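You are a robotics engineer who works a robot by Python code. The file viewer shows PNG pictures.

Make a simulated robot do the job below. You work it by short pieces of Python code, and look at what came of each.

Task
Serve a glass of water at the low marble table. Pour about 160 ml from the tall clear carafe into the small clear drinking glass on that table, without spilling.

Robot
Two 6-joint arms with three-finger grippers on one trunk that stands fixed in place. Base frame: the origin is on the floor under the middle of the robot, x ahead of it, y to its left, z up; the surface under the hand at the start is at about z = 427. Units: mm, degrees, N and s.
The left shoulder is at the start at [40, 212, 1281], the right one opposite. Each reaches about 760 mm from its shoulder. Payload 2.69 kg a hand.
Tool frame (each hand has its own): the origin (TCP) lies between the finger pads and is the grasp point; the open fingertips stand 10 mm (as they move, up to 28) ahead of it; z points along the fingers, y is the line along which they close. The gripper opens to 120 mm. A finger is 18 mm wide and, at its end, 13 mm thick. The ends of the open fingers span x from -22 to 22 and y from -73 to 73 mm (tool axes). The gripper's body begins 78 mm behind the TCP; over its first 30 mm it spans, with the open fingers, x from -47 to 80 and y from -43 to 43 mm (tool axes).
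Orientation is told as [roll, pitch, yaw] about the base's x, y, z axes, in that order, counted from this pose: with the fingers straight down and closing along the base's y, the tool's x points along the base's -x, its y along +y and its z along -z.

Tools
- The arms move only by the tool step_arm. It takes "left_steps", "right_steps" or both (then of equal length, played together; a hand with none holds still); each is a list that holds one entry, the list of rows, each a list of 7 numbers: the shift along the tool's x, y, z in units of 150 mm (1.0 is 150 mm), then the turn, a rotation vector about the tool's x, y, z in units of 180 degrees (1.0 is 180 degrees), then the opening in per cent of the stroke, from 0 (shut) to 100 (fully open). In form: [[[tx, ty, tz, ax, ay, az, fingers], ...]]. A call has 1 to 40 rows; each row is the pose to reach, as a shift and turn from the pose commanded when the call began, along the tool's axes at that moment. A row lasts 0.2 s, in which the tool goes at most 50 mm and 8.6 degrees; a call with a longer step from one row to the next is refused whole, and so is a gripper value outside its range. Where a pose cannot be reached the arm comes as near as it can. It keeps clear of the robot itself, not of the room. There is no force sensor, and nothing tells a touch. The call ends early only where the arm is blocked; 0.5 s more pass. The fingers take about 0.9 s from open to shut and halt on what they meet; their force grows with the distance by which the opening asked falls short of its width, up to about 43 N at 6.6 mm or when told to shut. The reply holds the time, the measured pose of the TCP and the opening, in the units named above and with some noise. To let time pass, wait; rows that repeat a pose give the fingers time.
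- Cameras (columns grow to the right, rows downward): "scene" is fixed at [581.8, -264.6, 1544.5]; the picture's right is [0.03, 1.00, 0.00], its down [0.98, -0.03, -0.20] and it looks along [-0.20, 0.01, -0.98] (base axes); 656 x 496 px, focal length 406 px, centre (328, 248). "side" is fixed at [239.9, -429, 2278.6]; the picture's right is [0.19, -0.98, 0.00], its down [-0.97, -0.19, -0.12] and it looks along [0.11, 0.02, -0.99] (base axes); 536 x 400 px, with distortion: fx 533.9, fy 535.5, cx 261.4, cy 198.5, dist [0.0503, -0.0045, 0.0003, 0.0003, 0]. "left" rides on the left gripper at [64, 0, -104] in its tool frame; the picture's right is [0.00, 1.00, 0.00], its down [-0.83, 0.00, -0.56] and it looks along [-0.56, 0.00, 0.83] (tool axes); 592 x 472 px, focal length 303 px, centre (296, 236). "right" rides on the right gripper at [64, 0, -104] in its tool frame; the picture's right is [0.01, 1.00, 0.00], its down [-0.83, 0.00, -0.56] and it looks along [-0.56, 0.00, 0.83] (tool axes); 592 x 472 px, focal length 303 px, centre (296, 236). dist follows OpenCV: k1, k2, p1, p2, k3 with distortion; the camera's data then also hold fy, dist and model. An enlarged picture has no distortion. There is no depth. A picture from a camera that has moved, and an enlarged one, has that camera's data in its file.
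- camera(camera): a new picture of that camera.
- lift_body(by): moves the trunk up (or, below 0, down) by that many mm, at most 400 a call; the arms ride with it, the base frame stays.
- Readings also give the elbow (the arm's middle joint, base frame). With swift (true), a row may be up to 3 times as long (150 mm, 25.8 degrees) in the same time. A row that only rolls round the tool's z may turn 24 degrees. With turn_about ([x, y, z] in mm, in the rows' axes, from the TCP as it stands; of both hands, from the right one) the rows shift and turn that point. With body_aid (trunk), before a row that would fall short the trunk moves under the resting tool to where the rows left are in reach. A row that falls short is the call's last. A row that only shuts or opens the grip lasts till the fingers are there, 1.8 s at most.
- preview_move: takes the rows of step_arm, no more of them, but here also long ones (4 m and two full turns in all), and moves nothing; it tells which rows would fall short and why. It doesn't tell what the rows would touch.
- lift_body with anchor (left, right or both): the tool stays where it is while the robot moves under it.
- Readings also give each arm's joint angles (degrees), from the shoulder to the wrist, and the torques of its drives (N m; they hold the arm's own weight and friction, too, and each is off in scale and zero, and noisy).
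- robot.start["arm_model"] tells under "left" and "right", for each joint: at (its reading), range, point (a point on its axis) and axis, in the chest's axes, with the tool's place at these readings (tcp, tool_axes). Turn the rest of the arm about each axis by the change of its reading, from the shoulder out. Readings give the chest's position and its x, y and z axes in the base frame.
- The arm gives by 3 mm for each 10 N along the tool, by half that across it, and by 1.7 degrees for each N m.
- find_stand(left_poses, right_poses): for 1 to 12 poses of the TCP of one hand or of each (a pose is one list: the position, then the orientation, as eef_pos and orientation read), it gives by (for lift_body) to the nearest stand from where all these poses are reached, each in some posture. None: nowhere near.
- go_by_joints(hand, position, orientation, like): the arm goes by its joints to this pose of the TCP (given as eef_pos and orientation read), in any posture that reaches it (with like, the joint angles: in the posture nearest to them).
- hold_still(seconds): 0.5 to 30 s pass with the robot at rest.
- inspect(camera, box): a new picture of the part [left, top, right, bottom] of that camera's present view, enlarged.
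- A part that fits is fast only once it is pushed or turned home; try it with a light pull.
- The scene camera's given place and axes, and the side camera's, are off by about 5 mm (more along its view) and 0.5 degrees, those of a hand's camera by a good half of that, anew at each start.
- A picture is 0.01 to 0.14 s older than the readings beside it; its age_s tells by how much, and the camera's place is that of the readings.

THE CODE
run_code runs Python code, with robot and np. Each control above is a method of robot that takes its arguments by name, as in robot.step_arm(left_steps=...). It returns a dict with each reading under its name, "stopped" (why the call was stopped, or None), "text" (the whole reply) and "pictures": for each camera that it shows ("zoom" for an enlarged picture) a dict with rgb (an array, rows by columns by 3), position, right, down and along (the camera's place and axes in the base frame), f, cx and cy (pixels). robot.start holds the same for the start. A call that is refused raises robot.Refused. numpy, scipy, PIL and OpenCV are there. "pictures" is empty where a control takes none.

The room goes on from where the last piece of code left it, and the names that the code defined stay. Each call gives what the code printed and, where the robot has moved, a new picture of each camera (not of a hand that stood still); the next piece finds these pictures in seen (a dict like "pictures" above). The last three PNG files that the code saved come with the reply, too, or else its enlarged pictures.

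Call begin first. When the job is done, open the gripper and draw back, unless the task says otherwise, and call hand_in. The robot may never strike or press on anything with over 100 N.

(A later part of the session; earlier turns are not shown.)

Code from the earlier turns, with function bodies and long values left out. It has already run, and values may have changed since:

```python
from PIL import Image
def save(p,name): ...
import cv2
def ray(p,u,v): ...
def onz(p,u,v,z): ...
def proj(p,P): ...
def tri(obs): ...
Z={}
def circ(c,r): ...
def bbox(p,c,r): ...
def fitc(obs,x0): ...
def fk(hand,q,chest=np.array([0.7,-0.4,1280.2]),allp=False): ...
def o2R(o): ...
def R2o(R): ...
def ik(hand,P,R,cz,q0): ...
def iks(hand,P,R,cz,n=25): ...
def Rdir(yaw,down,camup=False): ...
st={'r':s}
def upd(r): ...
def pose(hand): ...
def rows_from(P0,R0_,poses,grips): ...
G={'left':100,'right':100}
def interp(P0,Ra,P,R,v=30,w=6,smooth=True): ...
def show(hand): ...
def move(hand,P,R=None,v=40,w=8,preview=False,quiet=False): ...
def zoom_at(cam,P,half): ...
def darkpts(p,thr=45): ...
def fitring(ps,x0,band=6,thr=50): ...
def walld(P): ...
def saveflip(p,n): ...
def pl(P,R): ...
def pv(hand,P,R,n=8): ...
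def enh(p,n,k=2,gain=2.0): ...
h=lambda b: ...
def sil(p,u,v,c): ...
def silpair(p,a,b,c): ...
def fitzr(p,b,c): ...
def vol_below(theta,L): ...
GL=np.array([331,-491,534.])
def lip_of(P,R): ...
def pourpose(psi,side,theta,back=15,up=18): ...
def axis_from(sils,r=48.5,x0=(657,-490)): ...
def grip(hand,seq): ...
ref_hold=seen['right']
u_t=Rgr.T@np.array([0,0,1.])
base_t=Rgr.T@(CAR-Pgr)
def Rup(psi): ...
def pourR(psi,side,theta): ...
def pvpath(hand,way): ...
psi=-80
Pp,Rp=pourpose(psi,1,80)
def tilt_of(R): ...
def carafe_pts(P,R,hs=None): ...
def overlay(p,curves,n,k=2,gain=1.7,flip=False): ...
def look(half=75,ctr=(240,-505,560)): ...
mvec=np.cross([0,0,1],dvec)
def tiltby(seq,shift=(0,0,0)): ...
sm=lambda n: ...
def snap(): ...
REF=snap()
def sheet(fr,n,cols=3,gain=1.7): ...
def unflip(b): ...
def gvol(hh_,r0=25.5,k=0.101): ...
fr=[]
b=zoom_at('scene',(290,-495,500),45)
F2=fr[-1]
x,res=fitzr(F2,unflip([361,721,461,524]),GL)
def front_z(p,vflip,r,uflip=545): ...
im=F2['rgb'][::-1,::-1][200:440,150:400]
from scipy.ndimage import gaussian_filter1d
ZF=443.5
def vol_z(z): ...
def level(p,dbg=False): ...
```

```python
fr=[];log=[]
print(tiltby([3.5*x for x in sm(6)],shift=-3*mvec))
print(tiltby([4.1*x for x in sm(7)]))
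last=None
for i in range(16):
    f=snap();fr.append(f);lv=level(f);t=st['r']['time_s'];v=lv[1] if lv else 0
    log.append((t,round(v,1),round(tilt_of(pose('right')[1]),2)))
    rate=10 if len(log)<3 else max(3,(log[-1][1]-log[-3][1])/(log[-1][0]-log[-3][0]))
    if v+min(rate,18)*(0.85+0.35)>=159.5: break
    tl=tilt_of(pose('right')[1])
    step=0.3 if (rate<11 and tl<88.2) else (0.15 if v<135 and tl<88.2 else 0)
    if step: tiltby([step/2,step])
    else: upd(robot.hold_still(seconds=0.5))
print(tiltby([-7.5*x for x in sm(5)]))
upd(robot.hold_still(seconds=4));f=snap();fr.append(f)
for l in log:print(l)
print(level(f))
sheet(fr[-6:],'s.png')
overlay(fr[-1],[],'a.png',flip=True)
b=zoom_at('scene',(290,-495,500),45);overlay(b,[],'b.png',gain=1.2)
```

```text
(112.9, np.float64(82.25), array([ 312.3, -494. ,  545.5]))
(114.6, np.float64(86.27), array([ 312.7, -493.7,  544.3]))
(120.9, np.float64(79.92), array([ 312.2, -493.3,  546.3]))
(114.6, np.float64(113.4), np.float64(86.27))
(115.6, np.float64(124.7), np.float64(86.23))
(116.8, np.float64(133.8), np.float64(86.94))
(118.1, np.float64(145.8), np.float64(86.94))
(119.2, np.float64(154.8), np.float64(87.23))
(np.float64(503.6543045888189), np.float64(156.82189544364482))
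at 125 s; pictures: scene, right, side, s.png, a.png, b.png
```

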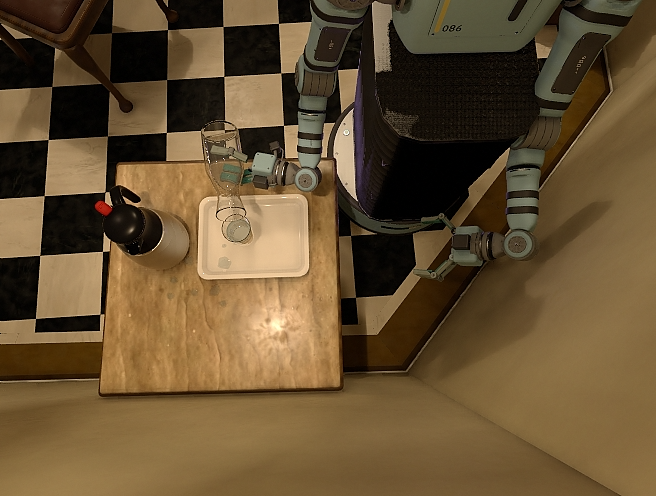

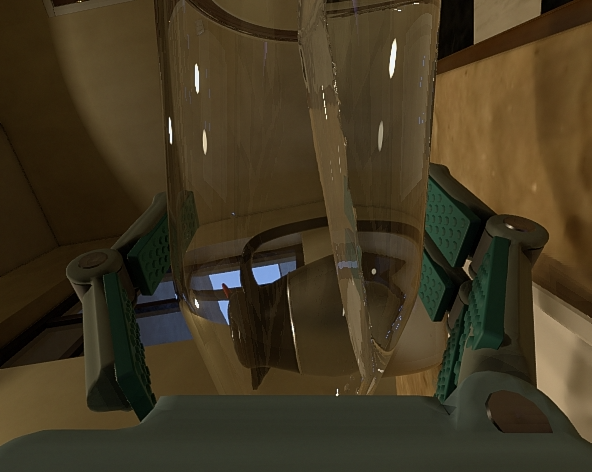

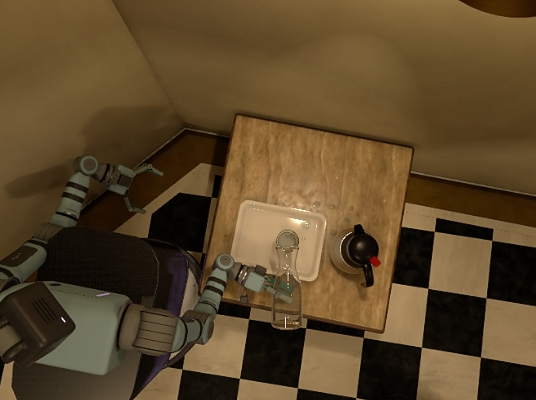

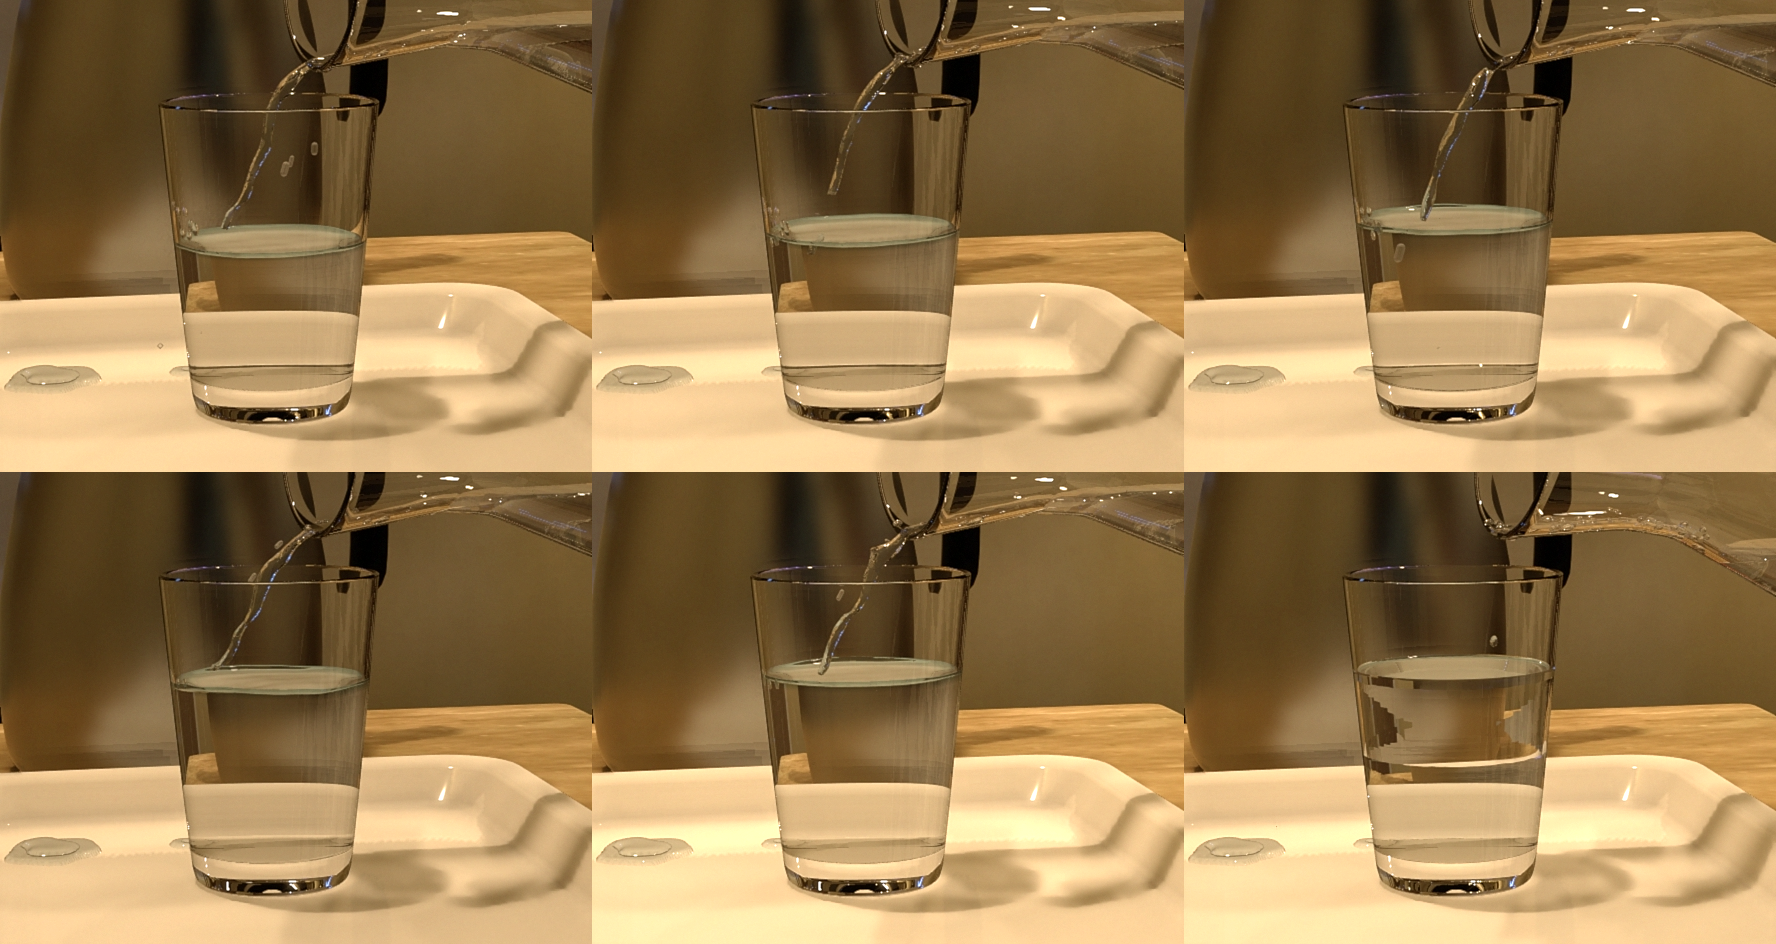

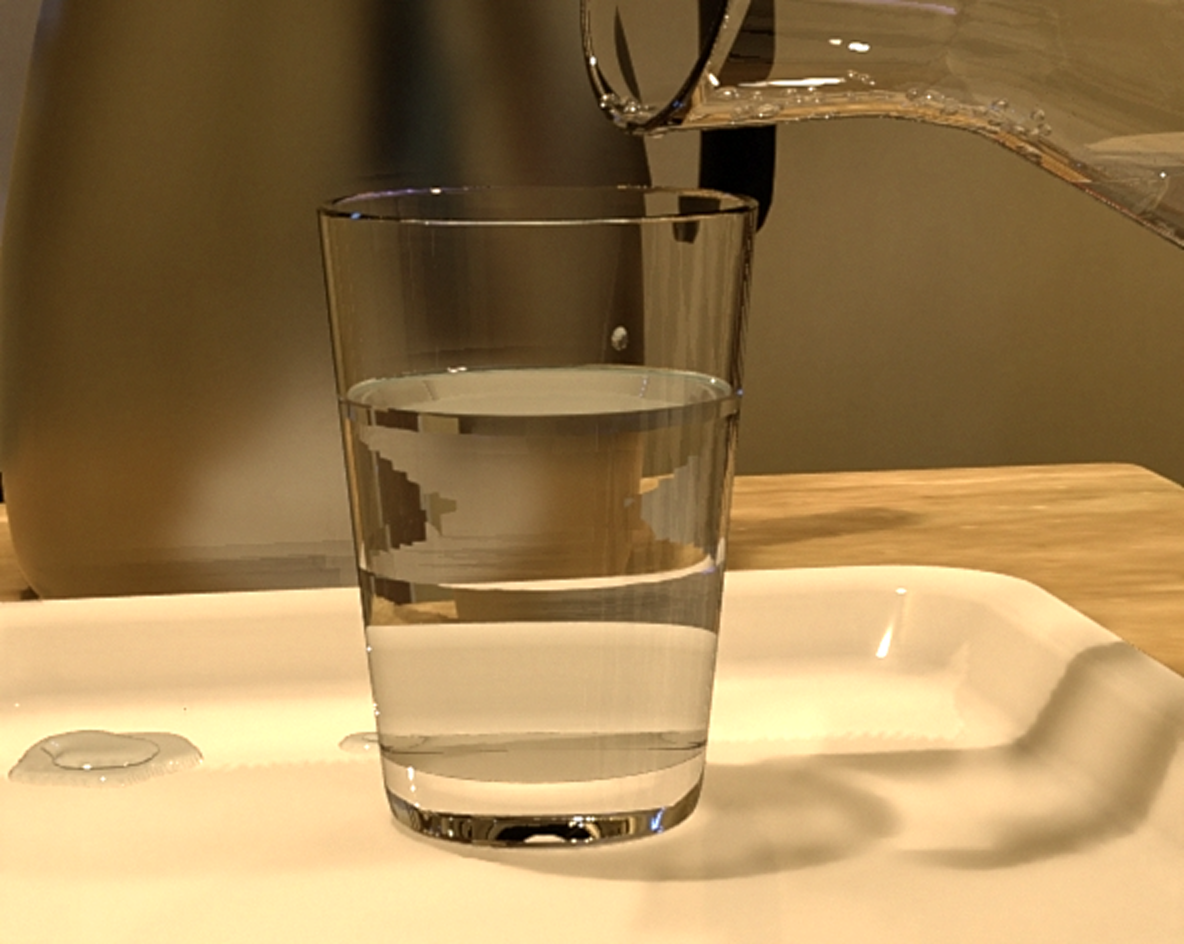

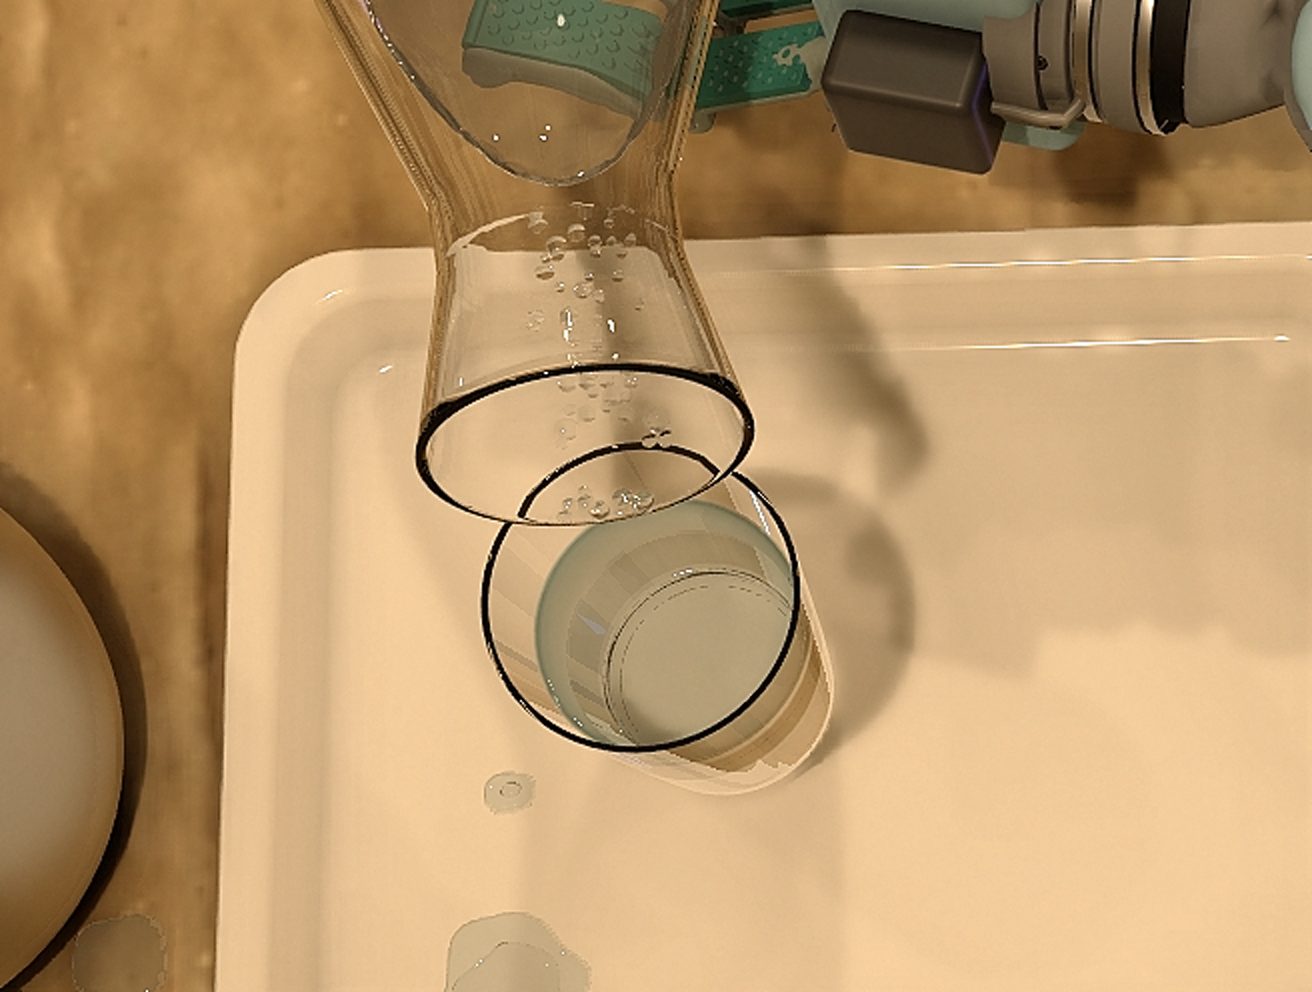

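```python
F3=fr[-1]
x,res=fitzr(F3,unflip([347,733,366,416]),GL);print(x,res,vol_z(x[0]),front_z(F3,416,31.9))
print(tiltby([-7*x for x in sm(8)],shift=(0,0,14)))
move('right',Pp+[0,0,25],pourR(psi,1,58)[0],v=10,w=2)
move('right',[165,-518,620],pourR(psi,1,25)[0],v=14,w=2.5)
move('right',[170,-517,640],Rup(psi),v=14,w=2.2)
upd(robot.hold_still(seconds=4));show('right')
P,R=pose('right');print(tilt_of(R))
lc=zoom_at('left',P+[0,0,-55],40);overlay(lc,[],'a.png',flip=True,gain=2.2)
pr=robot.camera(camera='right')['pictures']['right'];enh(pr,'b.png')
```

```text
[503.9  32.1  -1.2] [ 0.1 -0.1 -0.4  0.4] 157.45188191826134 503.87954865714903
(127.0, np.float64(72.85), array([ 313.4, -494.4,  560.1]))
right t 129.6 [162.3, -518.0, 588.2] [-76.2, -28.7, -17.3] gap 96.8 q [-17.0, 16.5, 0.0, 87.9, -58.7, -95.2, 50.3] elb [-14.4, -294.9, 739.2] chest 1013.4
right t 133.8 [165.4, -518.6, 618.1] [-49.6, -56.1, -36.2] gap 96.8 q [-28.2, 24.9, 0.0, 109.6, -45.4, -94.8, 75.8] elb [-61.4, -335.3, 765.0] chest 1013.3
right t 137.6 [168.8, -516.3, 640.5] [-0.2, -66.4, -79.9] gap 96.8 q [-37.9, 32.3, 0.0, 120.3, -40.2, -91.0, 102.6] elb [-91.6, -367.5, 802.9] chest 1013.3
right t 141.6 [168.5, -516.8, 640.8] [0.9, -66.3, -80.8] gap 96.8 q [-38.2, 32.3, 0.0, 120.3, -40.3, -90.8, 103.2] elb [-90.9, -367.5, 798.9] chest 1013.3
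0.493524993633311
at 142 s; pictures: scene, right, side, a.png, b.png
```

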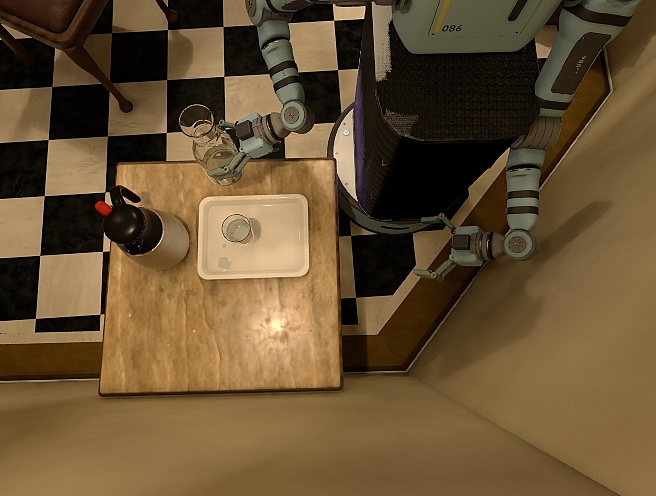

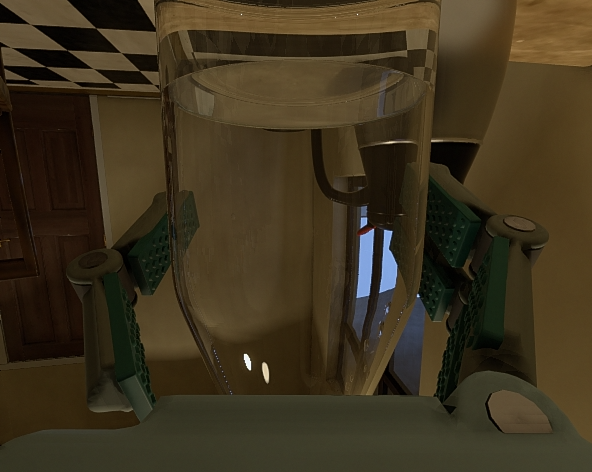

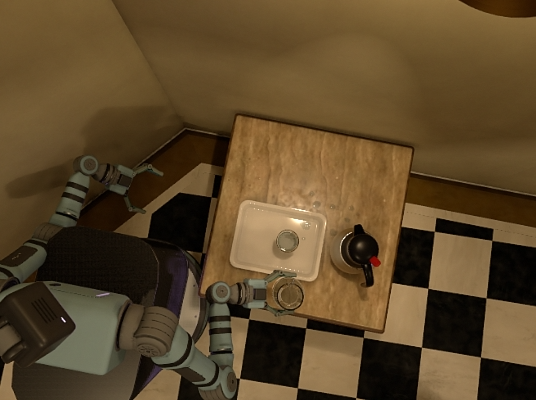

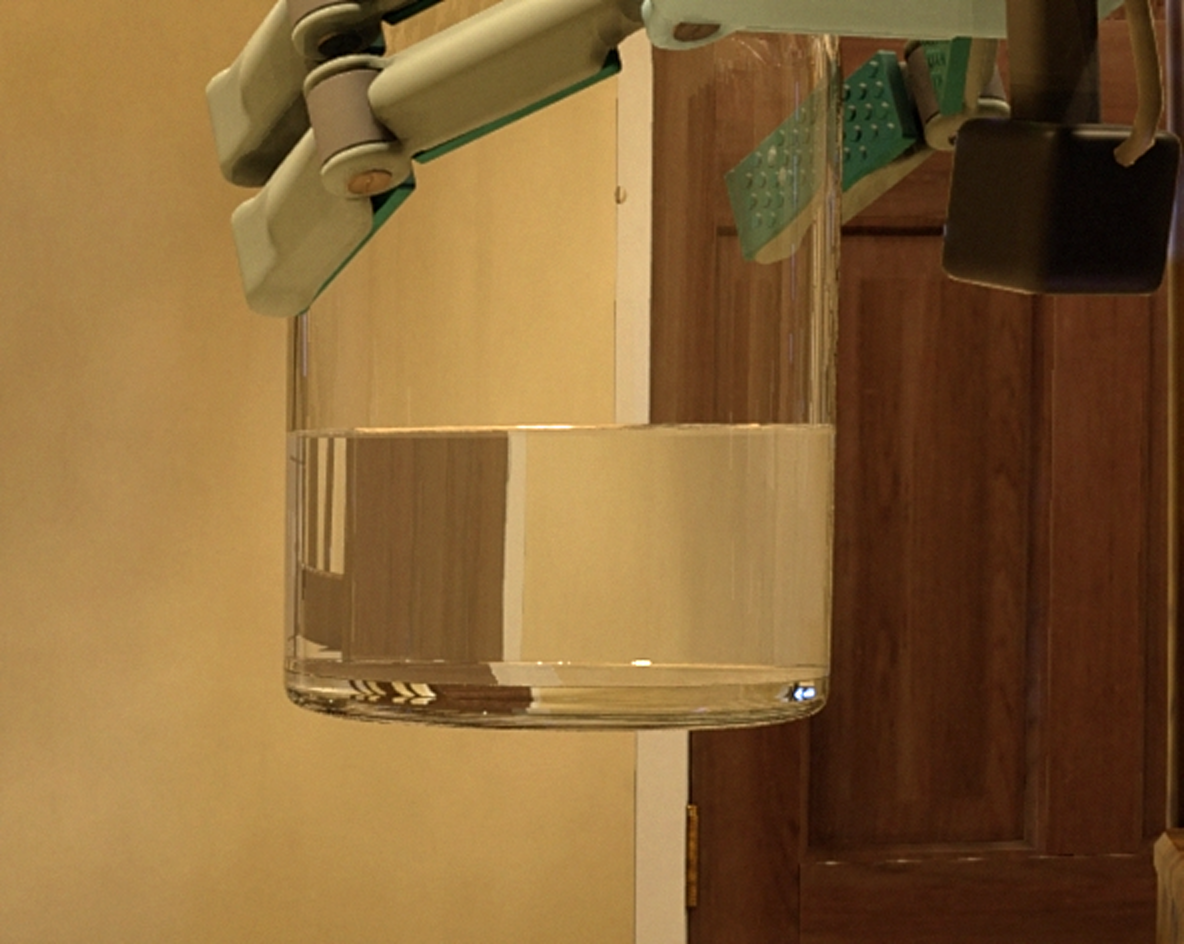

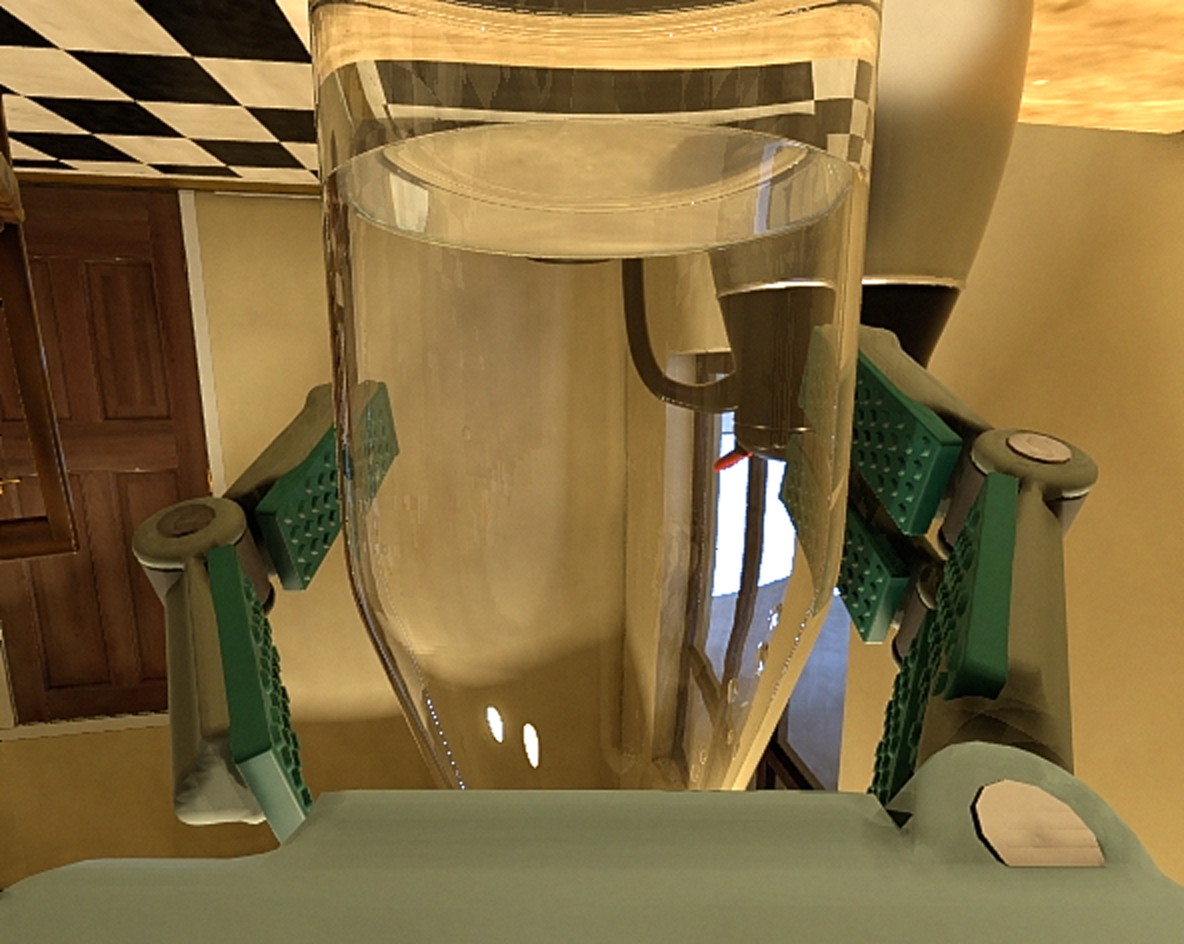

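```python
def lev_inhand(p,vnear,vfar,u=298):
    # in the camera's own frame; height relative to the camera, axis distance from the grasp
    Pc=np.array(p['position']); out=[]
    D=np.linalg.norm((np.array([0,0,0.])+base_t+100*u_t-np.array([64,0,-104.]))-u_t*((base_t+100*u_t-np.array([64,0,-104.]))@u_t))
    for v,r in [(vnear,-46),(vfar,46)]:
        o,d=ray(p,u,v); out.append(d[2]/np.hypot(*d[:2])*(D+r))
    return D,out,np.mean(out)
a=lev_inhand(ref_hold,165.5,175.5);b=lev_inhand(pr,61.5,129);print(a,b,(a[2]-b[2])*np.pi*46.1**2/1000)
C=P+R@base_t
print(sil(lc,(1184-560)/2,(944-427)/2,C)[0]-C[2])
o,d=ray(lc,(1184-560)/2,(944-729)/2);t=(np.hypot(*(C[:2]-o[:2]))-44)/np.hypot(*d[:2]);print((o+t*d)[2]-C[2])
```

```text
(np.float64(123.11409907484968), [np.float64(-4.310433137268391), np.float64(-4.108963522379636)], np.float64(-4.209698329824013)) (np.float64(123.11409907484968), [np.float64(-28.09006360453085), np.float64(-28.367883333398623)], np.float64(-28.22897346896474)) 160.36575027701002
53.19718409133395
1.502081672635427
at 142 s; pictures: none, as the robot has not moved
```

```python
move('right',[180,-516,690],Rup(-80),v=14,w=3)
move('right',[360,-485,705],Rup(-59),v=16,w=3)
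move('right',[540,-440,735],Rup(-30),v=16,w=3)
R=Rdir(-70,40); P=np.array([455,122,938.])+220*R[:,2]
t=pv('left',P,R);print(t)
if t.startswith('every'): move('left',P,R,v=25,w=5)
```

```text
right t 143.3 [180.6, -515.7, 689.4] [-0.7, -66.0, -80.1] gap 96.8 q [-37.4, 40.7, 0.0, 130.2, -33.0, -102.4, 100.2] elb [-74.6, -405.4, 820.2] chest 1013.3
right t 147.3 [360.2, -484.6, 706.1] [-0.9, -66.2, -58.1] gap 96.8 q [-10.2, 29.0, 0.0, 118.7, -32.7, -81.1, 68.9] elb [23.1, -354.2, 759.8] chest 1013.3
right t 151.3 [538.9, -441.1, 735.0] [-0.1, -66.4, -30.2] gap 96.8 q [14.1, 25.5, 0.0, 96.8, -12.0, -54.4, 39.4] elb [132.4, -336.6, 764.0] chest 1012.7
every row is in reach
left t 155.2 [512.8, -38.8, 796.4] [0.5, -49.8, -70.8] gap 120.1 q [41.2, -15.7, 0.0, 84.9, 31.3, -98.9, -49.8] elb [249.2, 134.7, 821.0] chest 1012.7
at 155 s; pictures: scene, right, left, side
```

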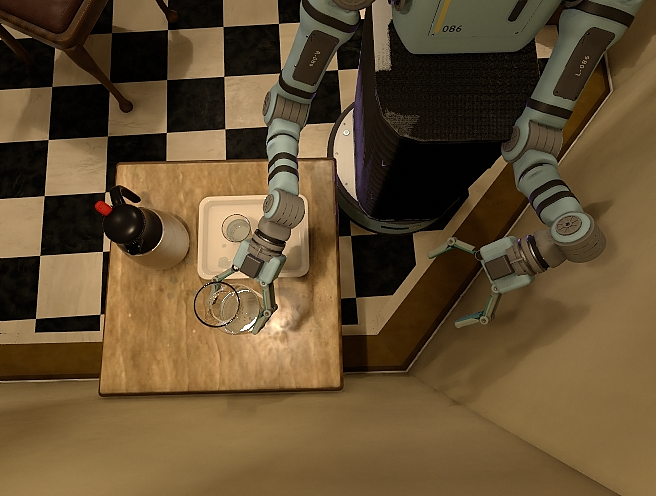

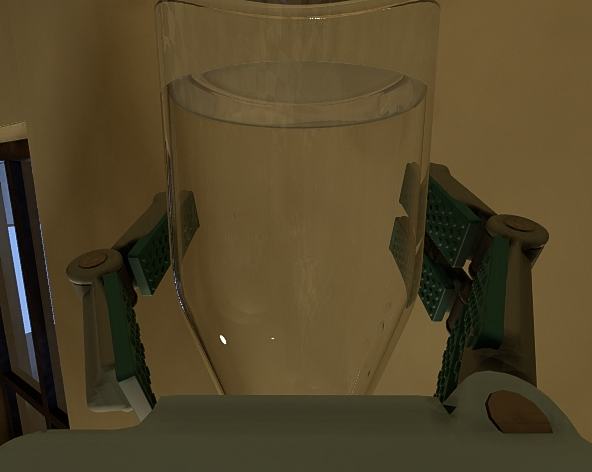

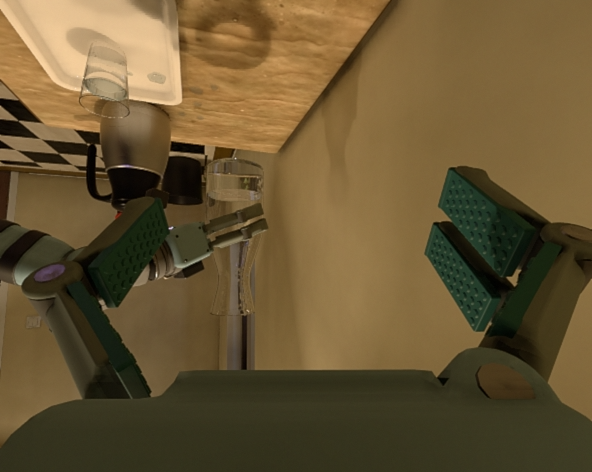

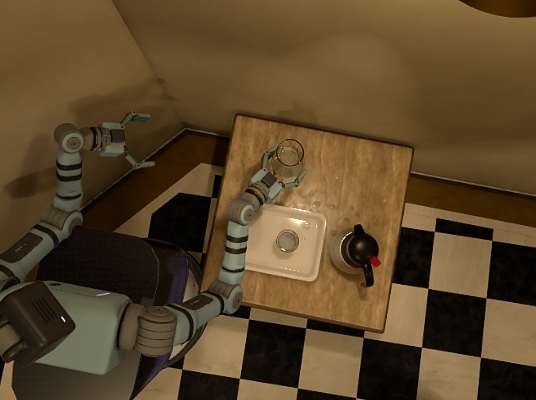

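```python
r=upd(robot.lift_body(by=-70));r=upd(robot.lift_body(by=-67));show('right');print([l for l in r['text'].split('\n') if 'reach' in l])
TGT=np.array([660,-448.5,427.]);Rt=Rup(-21);Pt=TGT-Rt@base_t;print(Pt)
t=pvpath('right',[(Pt+[0,0,15],Rt),(Pt-[0,0,2],Rt)]);print(t)
move('right',Pt+[0,0,15],Rt,v=10,w=2)
upd(robot.hold_still(seconds=1));show('right');print(st['r']['right_joint torques'],tilt_of(pose('right')[1]))
lc=zoom_at('left',TGT+[0,0,60],45);overlay(lc,[],'a.png',flip=True,gain=2)
```

```text
right t 158.0 [539.8, -440.0, 598.6] [-0.1, -66.4, -30.2] gap 96.8 q [14.2, 25.5, 0.0, 96.9, -12.0, -54.7, 39.3] elb [133.4, -336.4, 627.4] chest 877.0
[]
[ 658.1 -447.4  527.5]
every row is in reach
right t 162.5 [658.3, -450.5, 540.7] [-0.7, -66.3, -20.5] gap 96.8 q [41.9, 19.2, 0.0, 38.7, -5.7, -17.3, 21.3] elb [244.2, -306.8, 691.7] chest 877.1
right t 163.5 [658.0, -450.0, 540.7] [-0.8, -66.1, -20.6] gap 96.8 q [41.7, 19.2, 0.0, 39.1, -5.8, -17.6, 21.5] elb [244.1, -305.2, 687.2] chest 877.1
[19.58, 5.47, -0.24, 9.75, -0.25, 2.79, 0.11] 0.2255505468657144
at 163 s; pictures: scene, right, left, side, a.png
```

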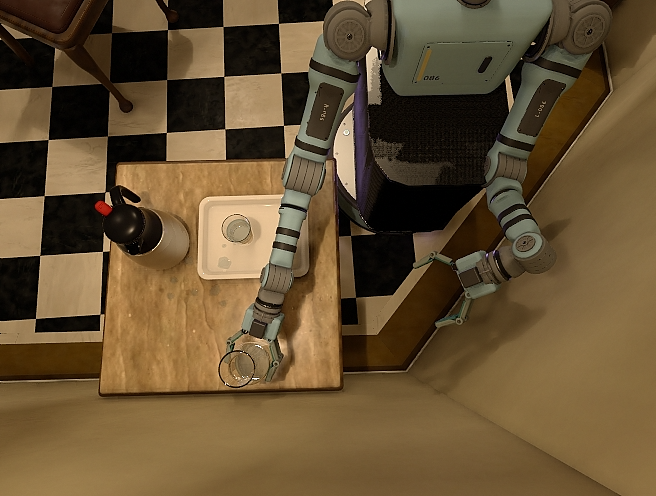

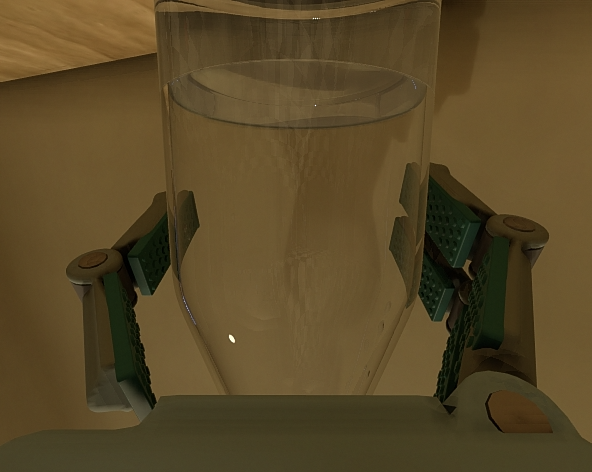

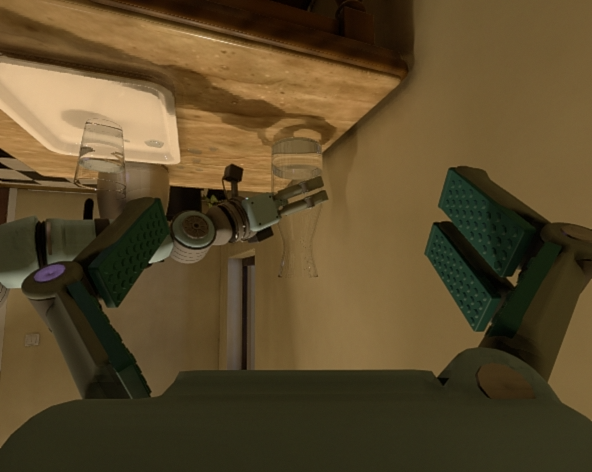

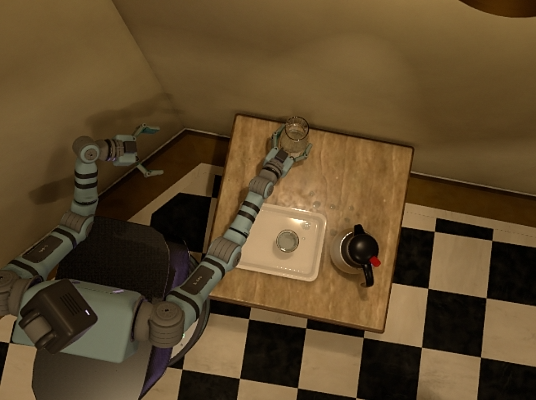

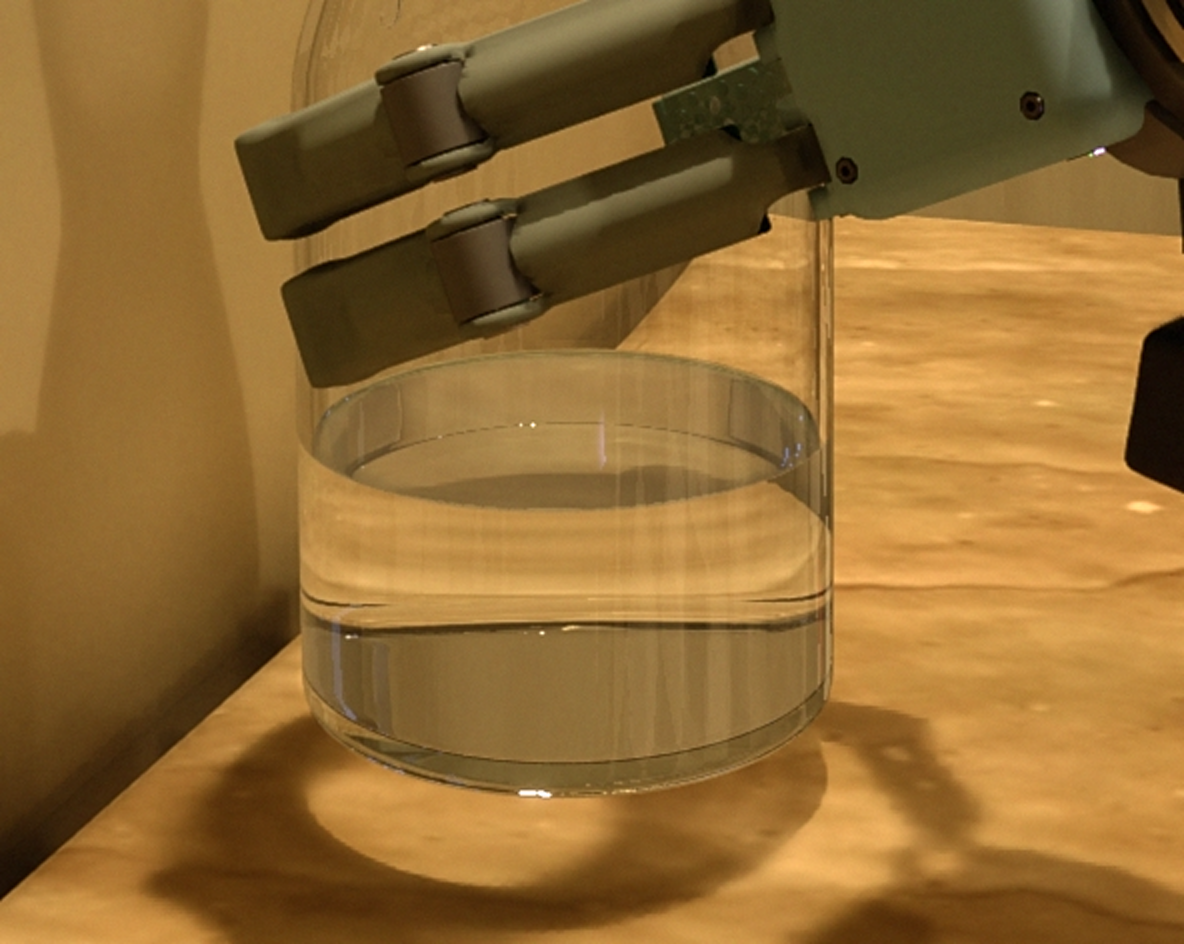

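```python
def shift(hand,d,n=3):
    P0,Ra=pose(hand);ps=[(P0+np.array(d)*t,Ra) for t in sm(n)]
    return upd(robot.step_arm(**{hand+'_steps':[rows_from(P0,Ra,ps,[G[hand]]*n)]}))
r=shift('right',[0,0,-9],6);print(r['right_eef_pos'],r['right_joint torques'])
for i in range(8):
    r=shift('right',[0,0,-1.5],2);print(r['right_eef_pos'],r['right_orientation'],r['right_joint torques'])
    if r['right_joint torques'][5]<1.6 or r['stopped']: break
lc=zoom_at('left',TGT+[0,0,60],45);overlay(lc,[],'a.png',flip=True,gain=2)
```

```text
[658.6, -448.9, 530.5] [19.17, 5.67, -0.26, 9.73, -0.29, 2.79, 0.14]
[658.3, -448.6, 531.2] [-0.7, -66.2, -20.6] [19.42, 6.05, -0.27, 9.48, -0.21, 2.71, 0.07]
[657.2, -449.1, 530.7] [-0.8, -66.1, -20.5] [19.62, 4.9, -0.33, 9.83, -0.13, 2.69, 0.09]
[656.9, -448.2, 528.1] [-0.8, -66.1, -20.5] [19.51, 5.59, -0.22, 9.55, -0.19, 2.67, 0.09]
[658.1, -448.6, 527.5] [-0.7, -66.1, -20.5] [17.6, 4.07, -0.26, 8.91, -0.19, 2.24, 0.18]
[657.7, -448.8, 527.5] [-0.2, -66.3, -21.0] [16.28, 4.54, -0.19, 7.57, -0.18, 1.94, -0.02]
[657.0, -447.8, 526.6] [-0.5, -66.4, -20.8] [13.56, 2.57, -0.33, 5.32, 0.01, 0.92, 0.01]
at 169 s; pictures: scene, right, side, a.png
```

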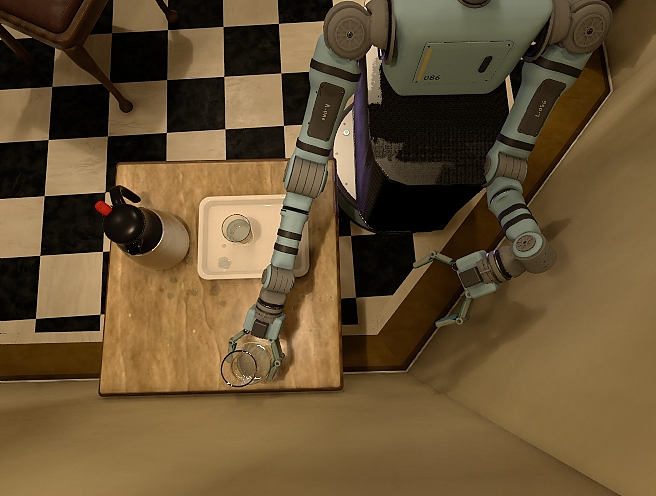

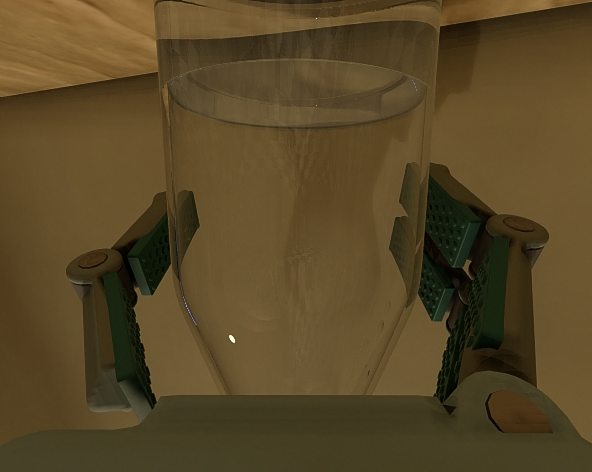

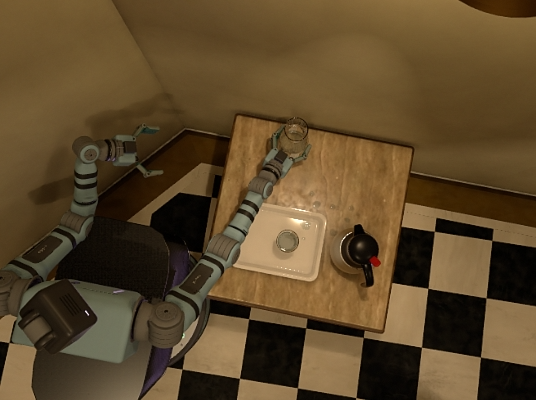

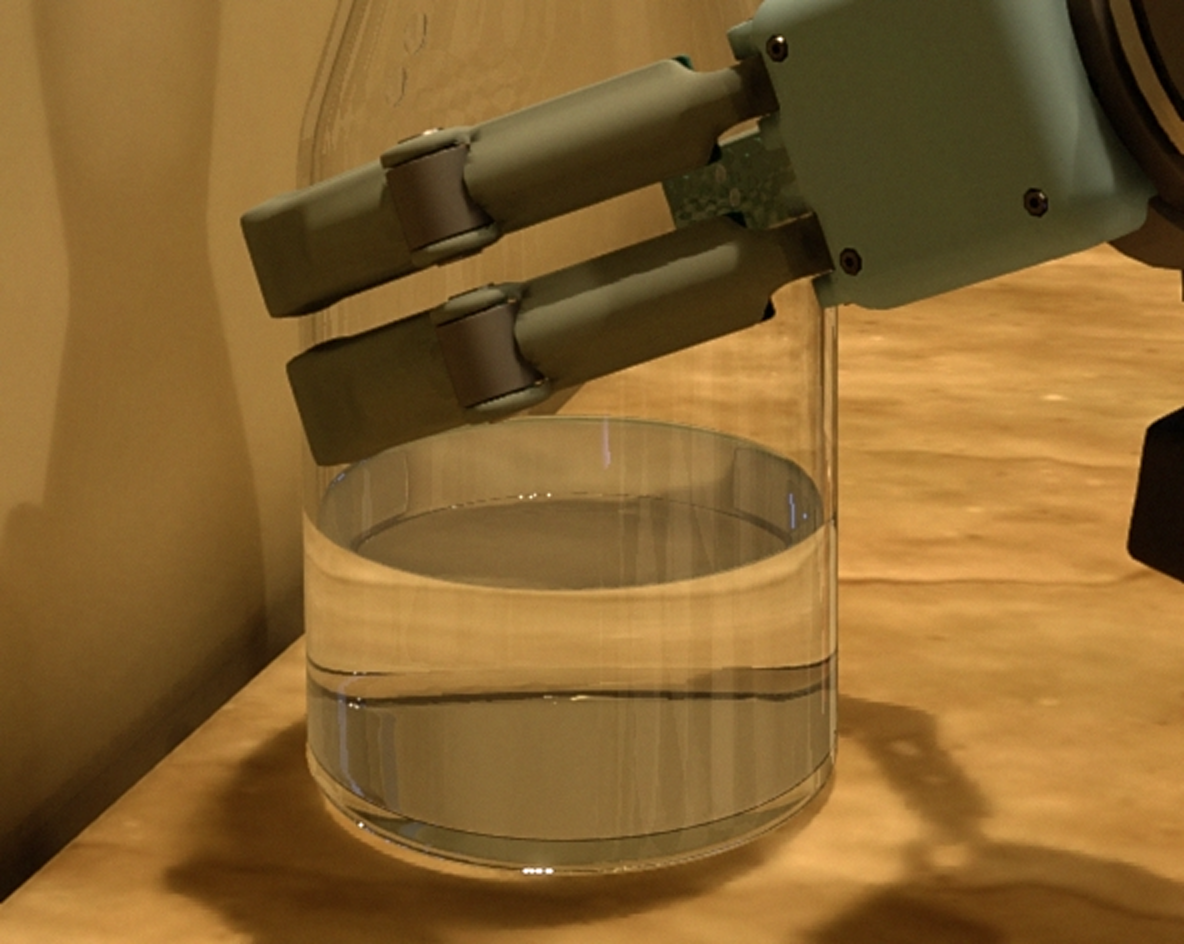

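```python
grip('right',[72,77,81,85,90,95,100,100])
P0,Ra=pose('right');d=Rdir(-21,0)[:,2]
if st['r']['right_finger_gap']>117:
    move('right',P0-100*d+[0,0,22],Ra,v=10,w=2)
```

```text
right t 171.4 [657.4, -447.2, 524.2] [-0.2, -66.2, -21.0] gap 119.9 q [44.8, 18.4, 0.0, 28.8, -11.8, -10.2, 26.6] elb [255.8, -305.3, 699.0] chest 877.6
[15.12, 3.52, -0.43, 6.03, -0.02, 1.25, 0.13]
right t 174.7 [565.7, -411.9, 545.8] [-0.3, -66.2, -21.0] gap 119.9 q [15.0, 21.5, 0.0, 84.0, -8.0, -38.0, 31.5] elb [138.4, -319.0, 619.6] chest 877.6
at 175 s; pictures: scene, right, side
```

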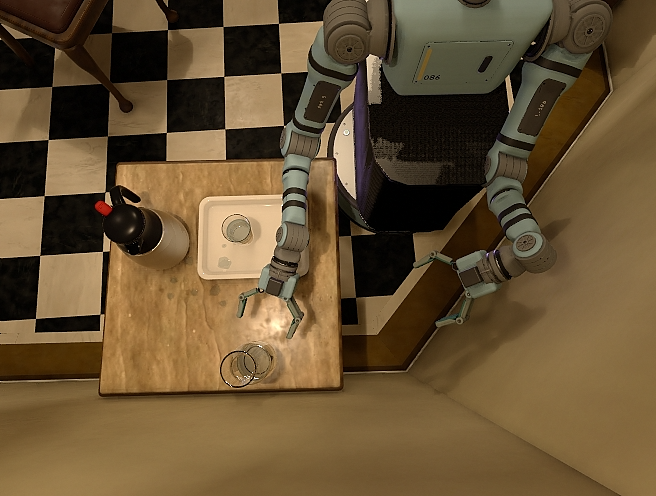

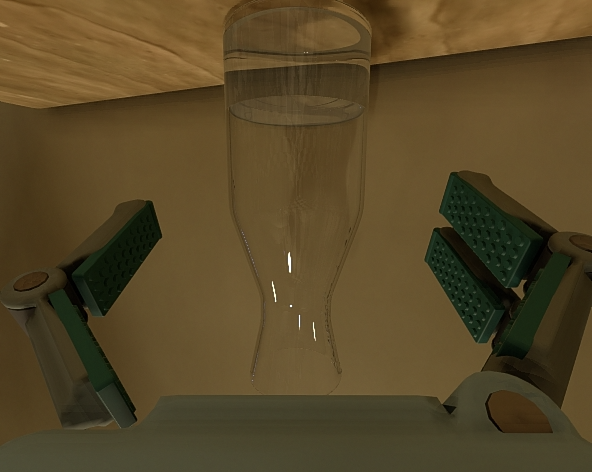

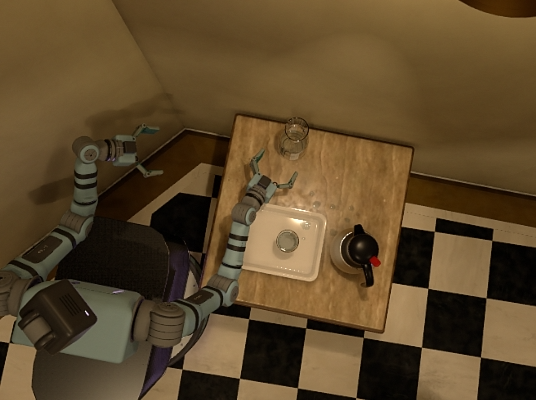

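```python
move('right',[480,-345,660],Rdir(-18,35),v=20,w=4)
Lf=zoom_at('left',[331,-491,490],45)
r=upd(robot.lift_body(by=200));upd(robot.hold_still(seconds=2));show('right');show('left')
a=robot.inspect(camera='side',box=[200,100,420,335])['pictures']['zoom'];enh(a,'a.png',gain=1.4)
b=robot.inspect(camera='side',box=[245,205,335,275])['pictures']['zoom']
c=robot.inspect(camera='scene',box=[190,190,290,280])['pictures']['zoom']
Image.fromarray(np.hstack([Z['sd_gl']['rgb'],b['rgb']])).save('b.png')
enh(Lf,'c.png',gain=1.6,k=1)
```

```text
right t 177.5 [478.2, -344.4, 660.0] [0.1, -55.2, -18.3] gap 119.9 q [14.5, 26.0, 0.0, 126.7, 5.6, -88.9, 26.8] elb [133.7, -339.7, 629.4] chest 877.6
right t 182.5 [477.4, -344.4, 859.8] [0.0, -54.9, -18.2] gap 119.9 q [14.6, 26.3, 0.0, 126.8, 5.8, -89.1, 26.9] elb [135.4, -338.8, 827.7] chest 1075.6
left t 182.5 [511.2, -39.5, 860.6] [0.6, -49.8, -70.9] gap 120.1 q [41.3, -15.7, 0.0, 85.3, 31.3, -99.2, -49.6] elb [248.8, 132.9, 883.8] chest 1075.6
at 182 s; pictures: scene, right, left, side, a.png, b.png, c.png
```

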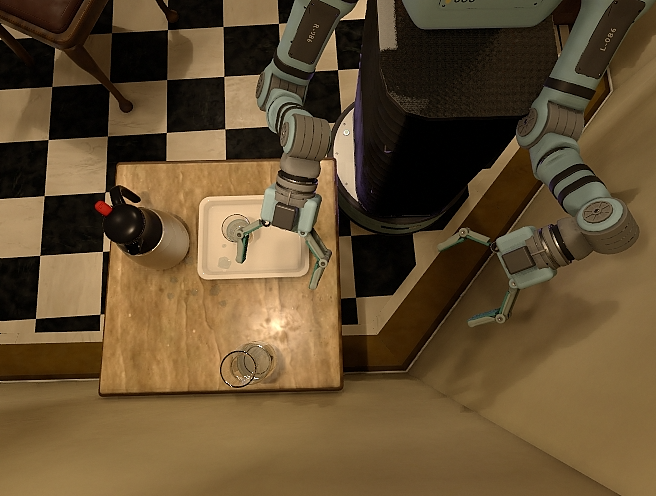

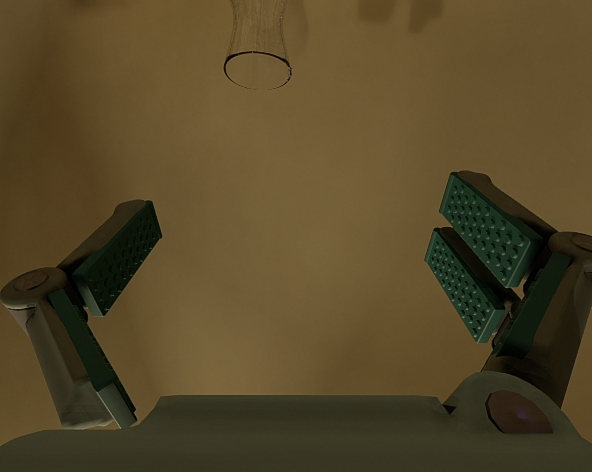

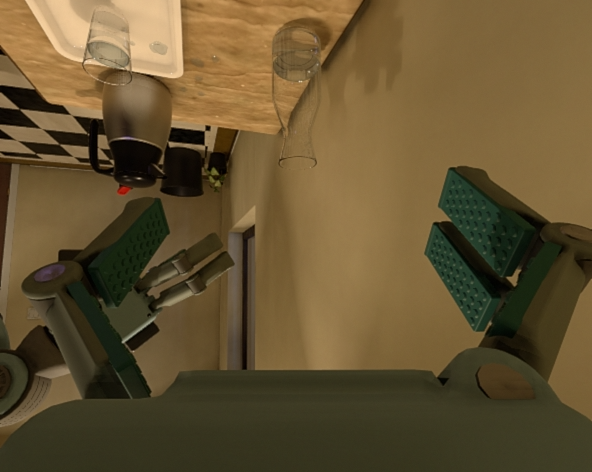

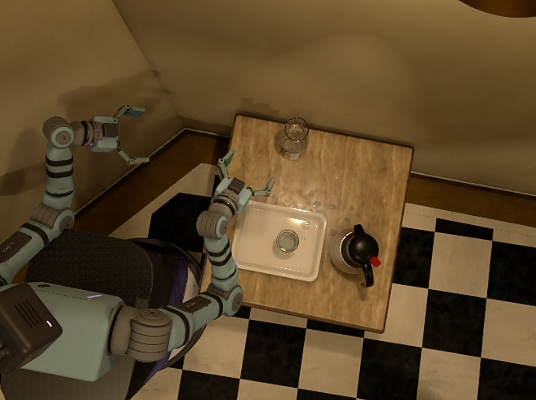

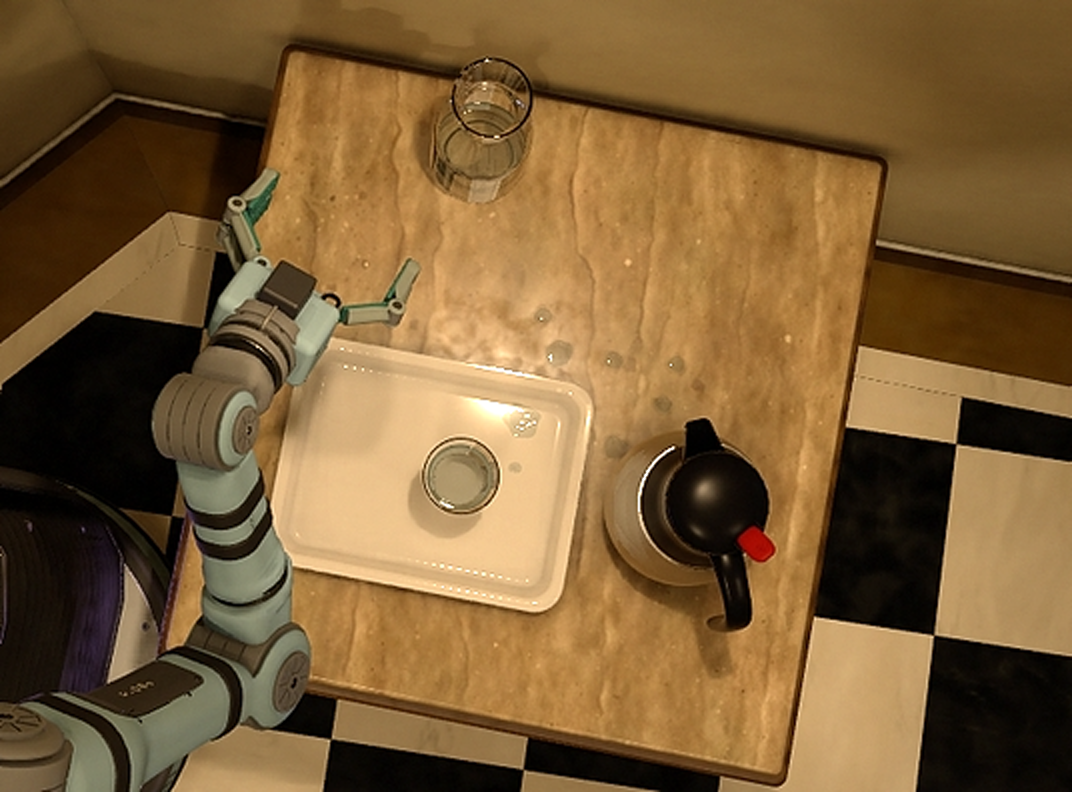

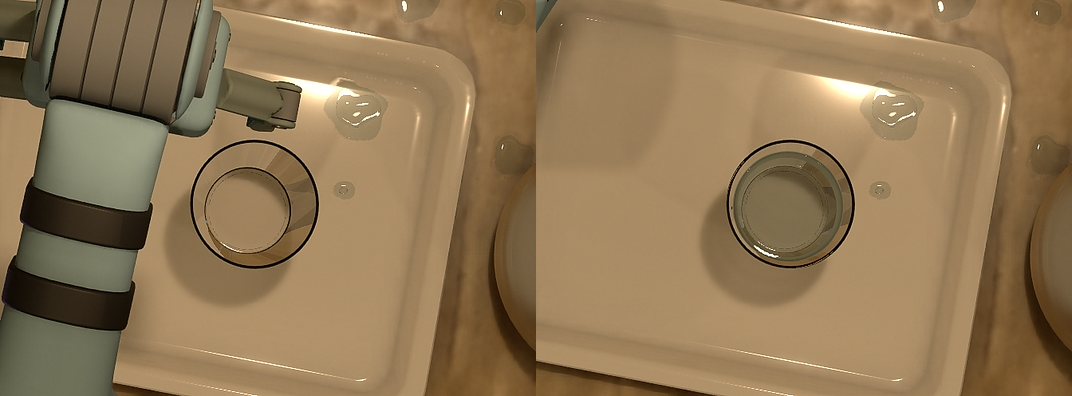

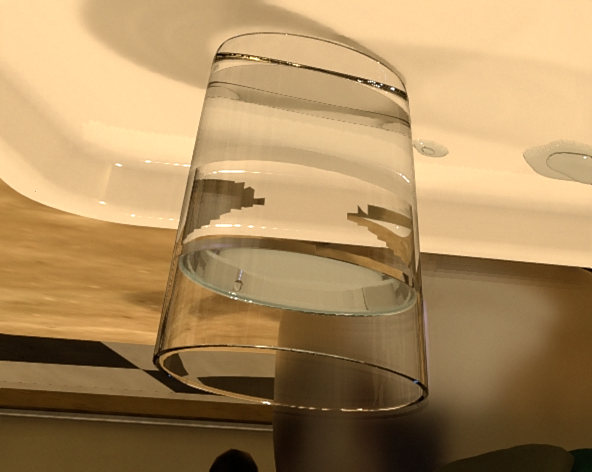

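Request:
hand_in()

```text
Handed in.
```

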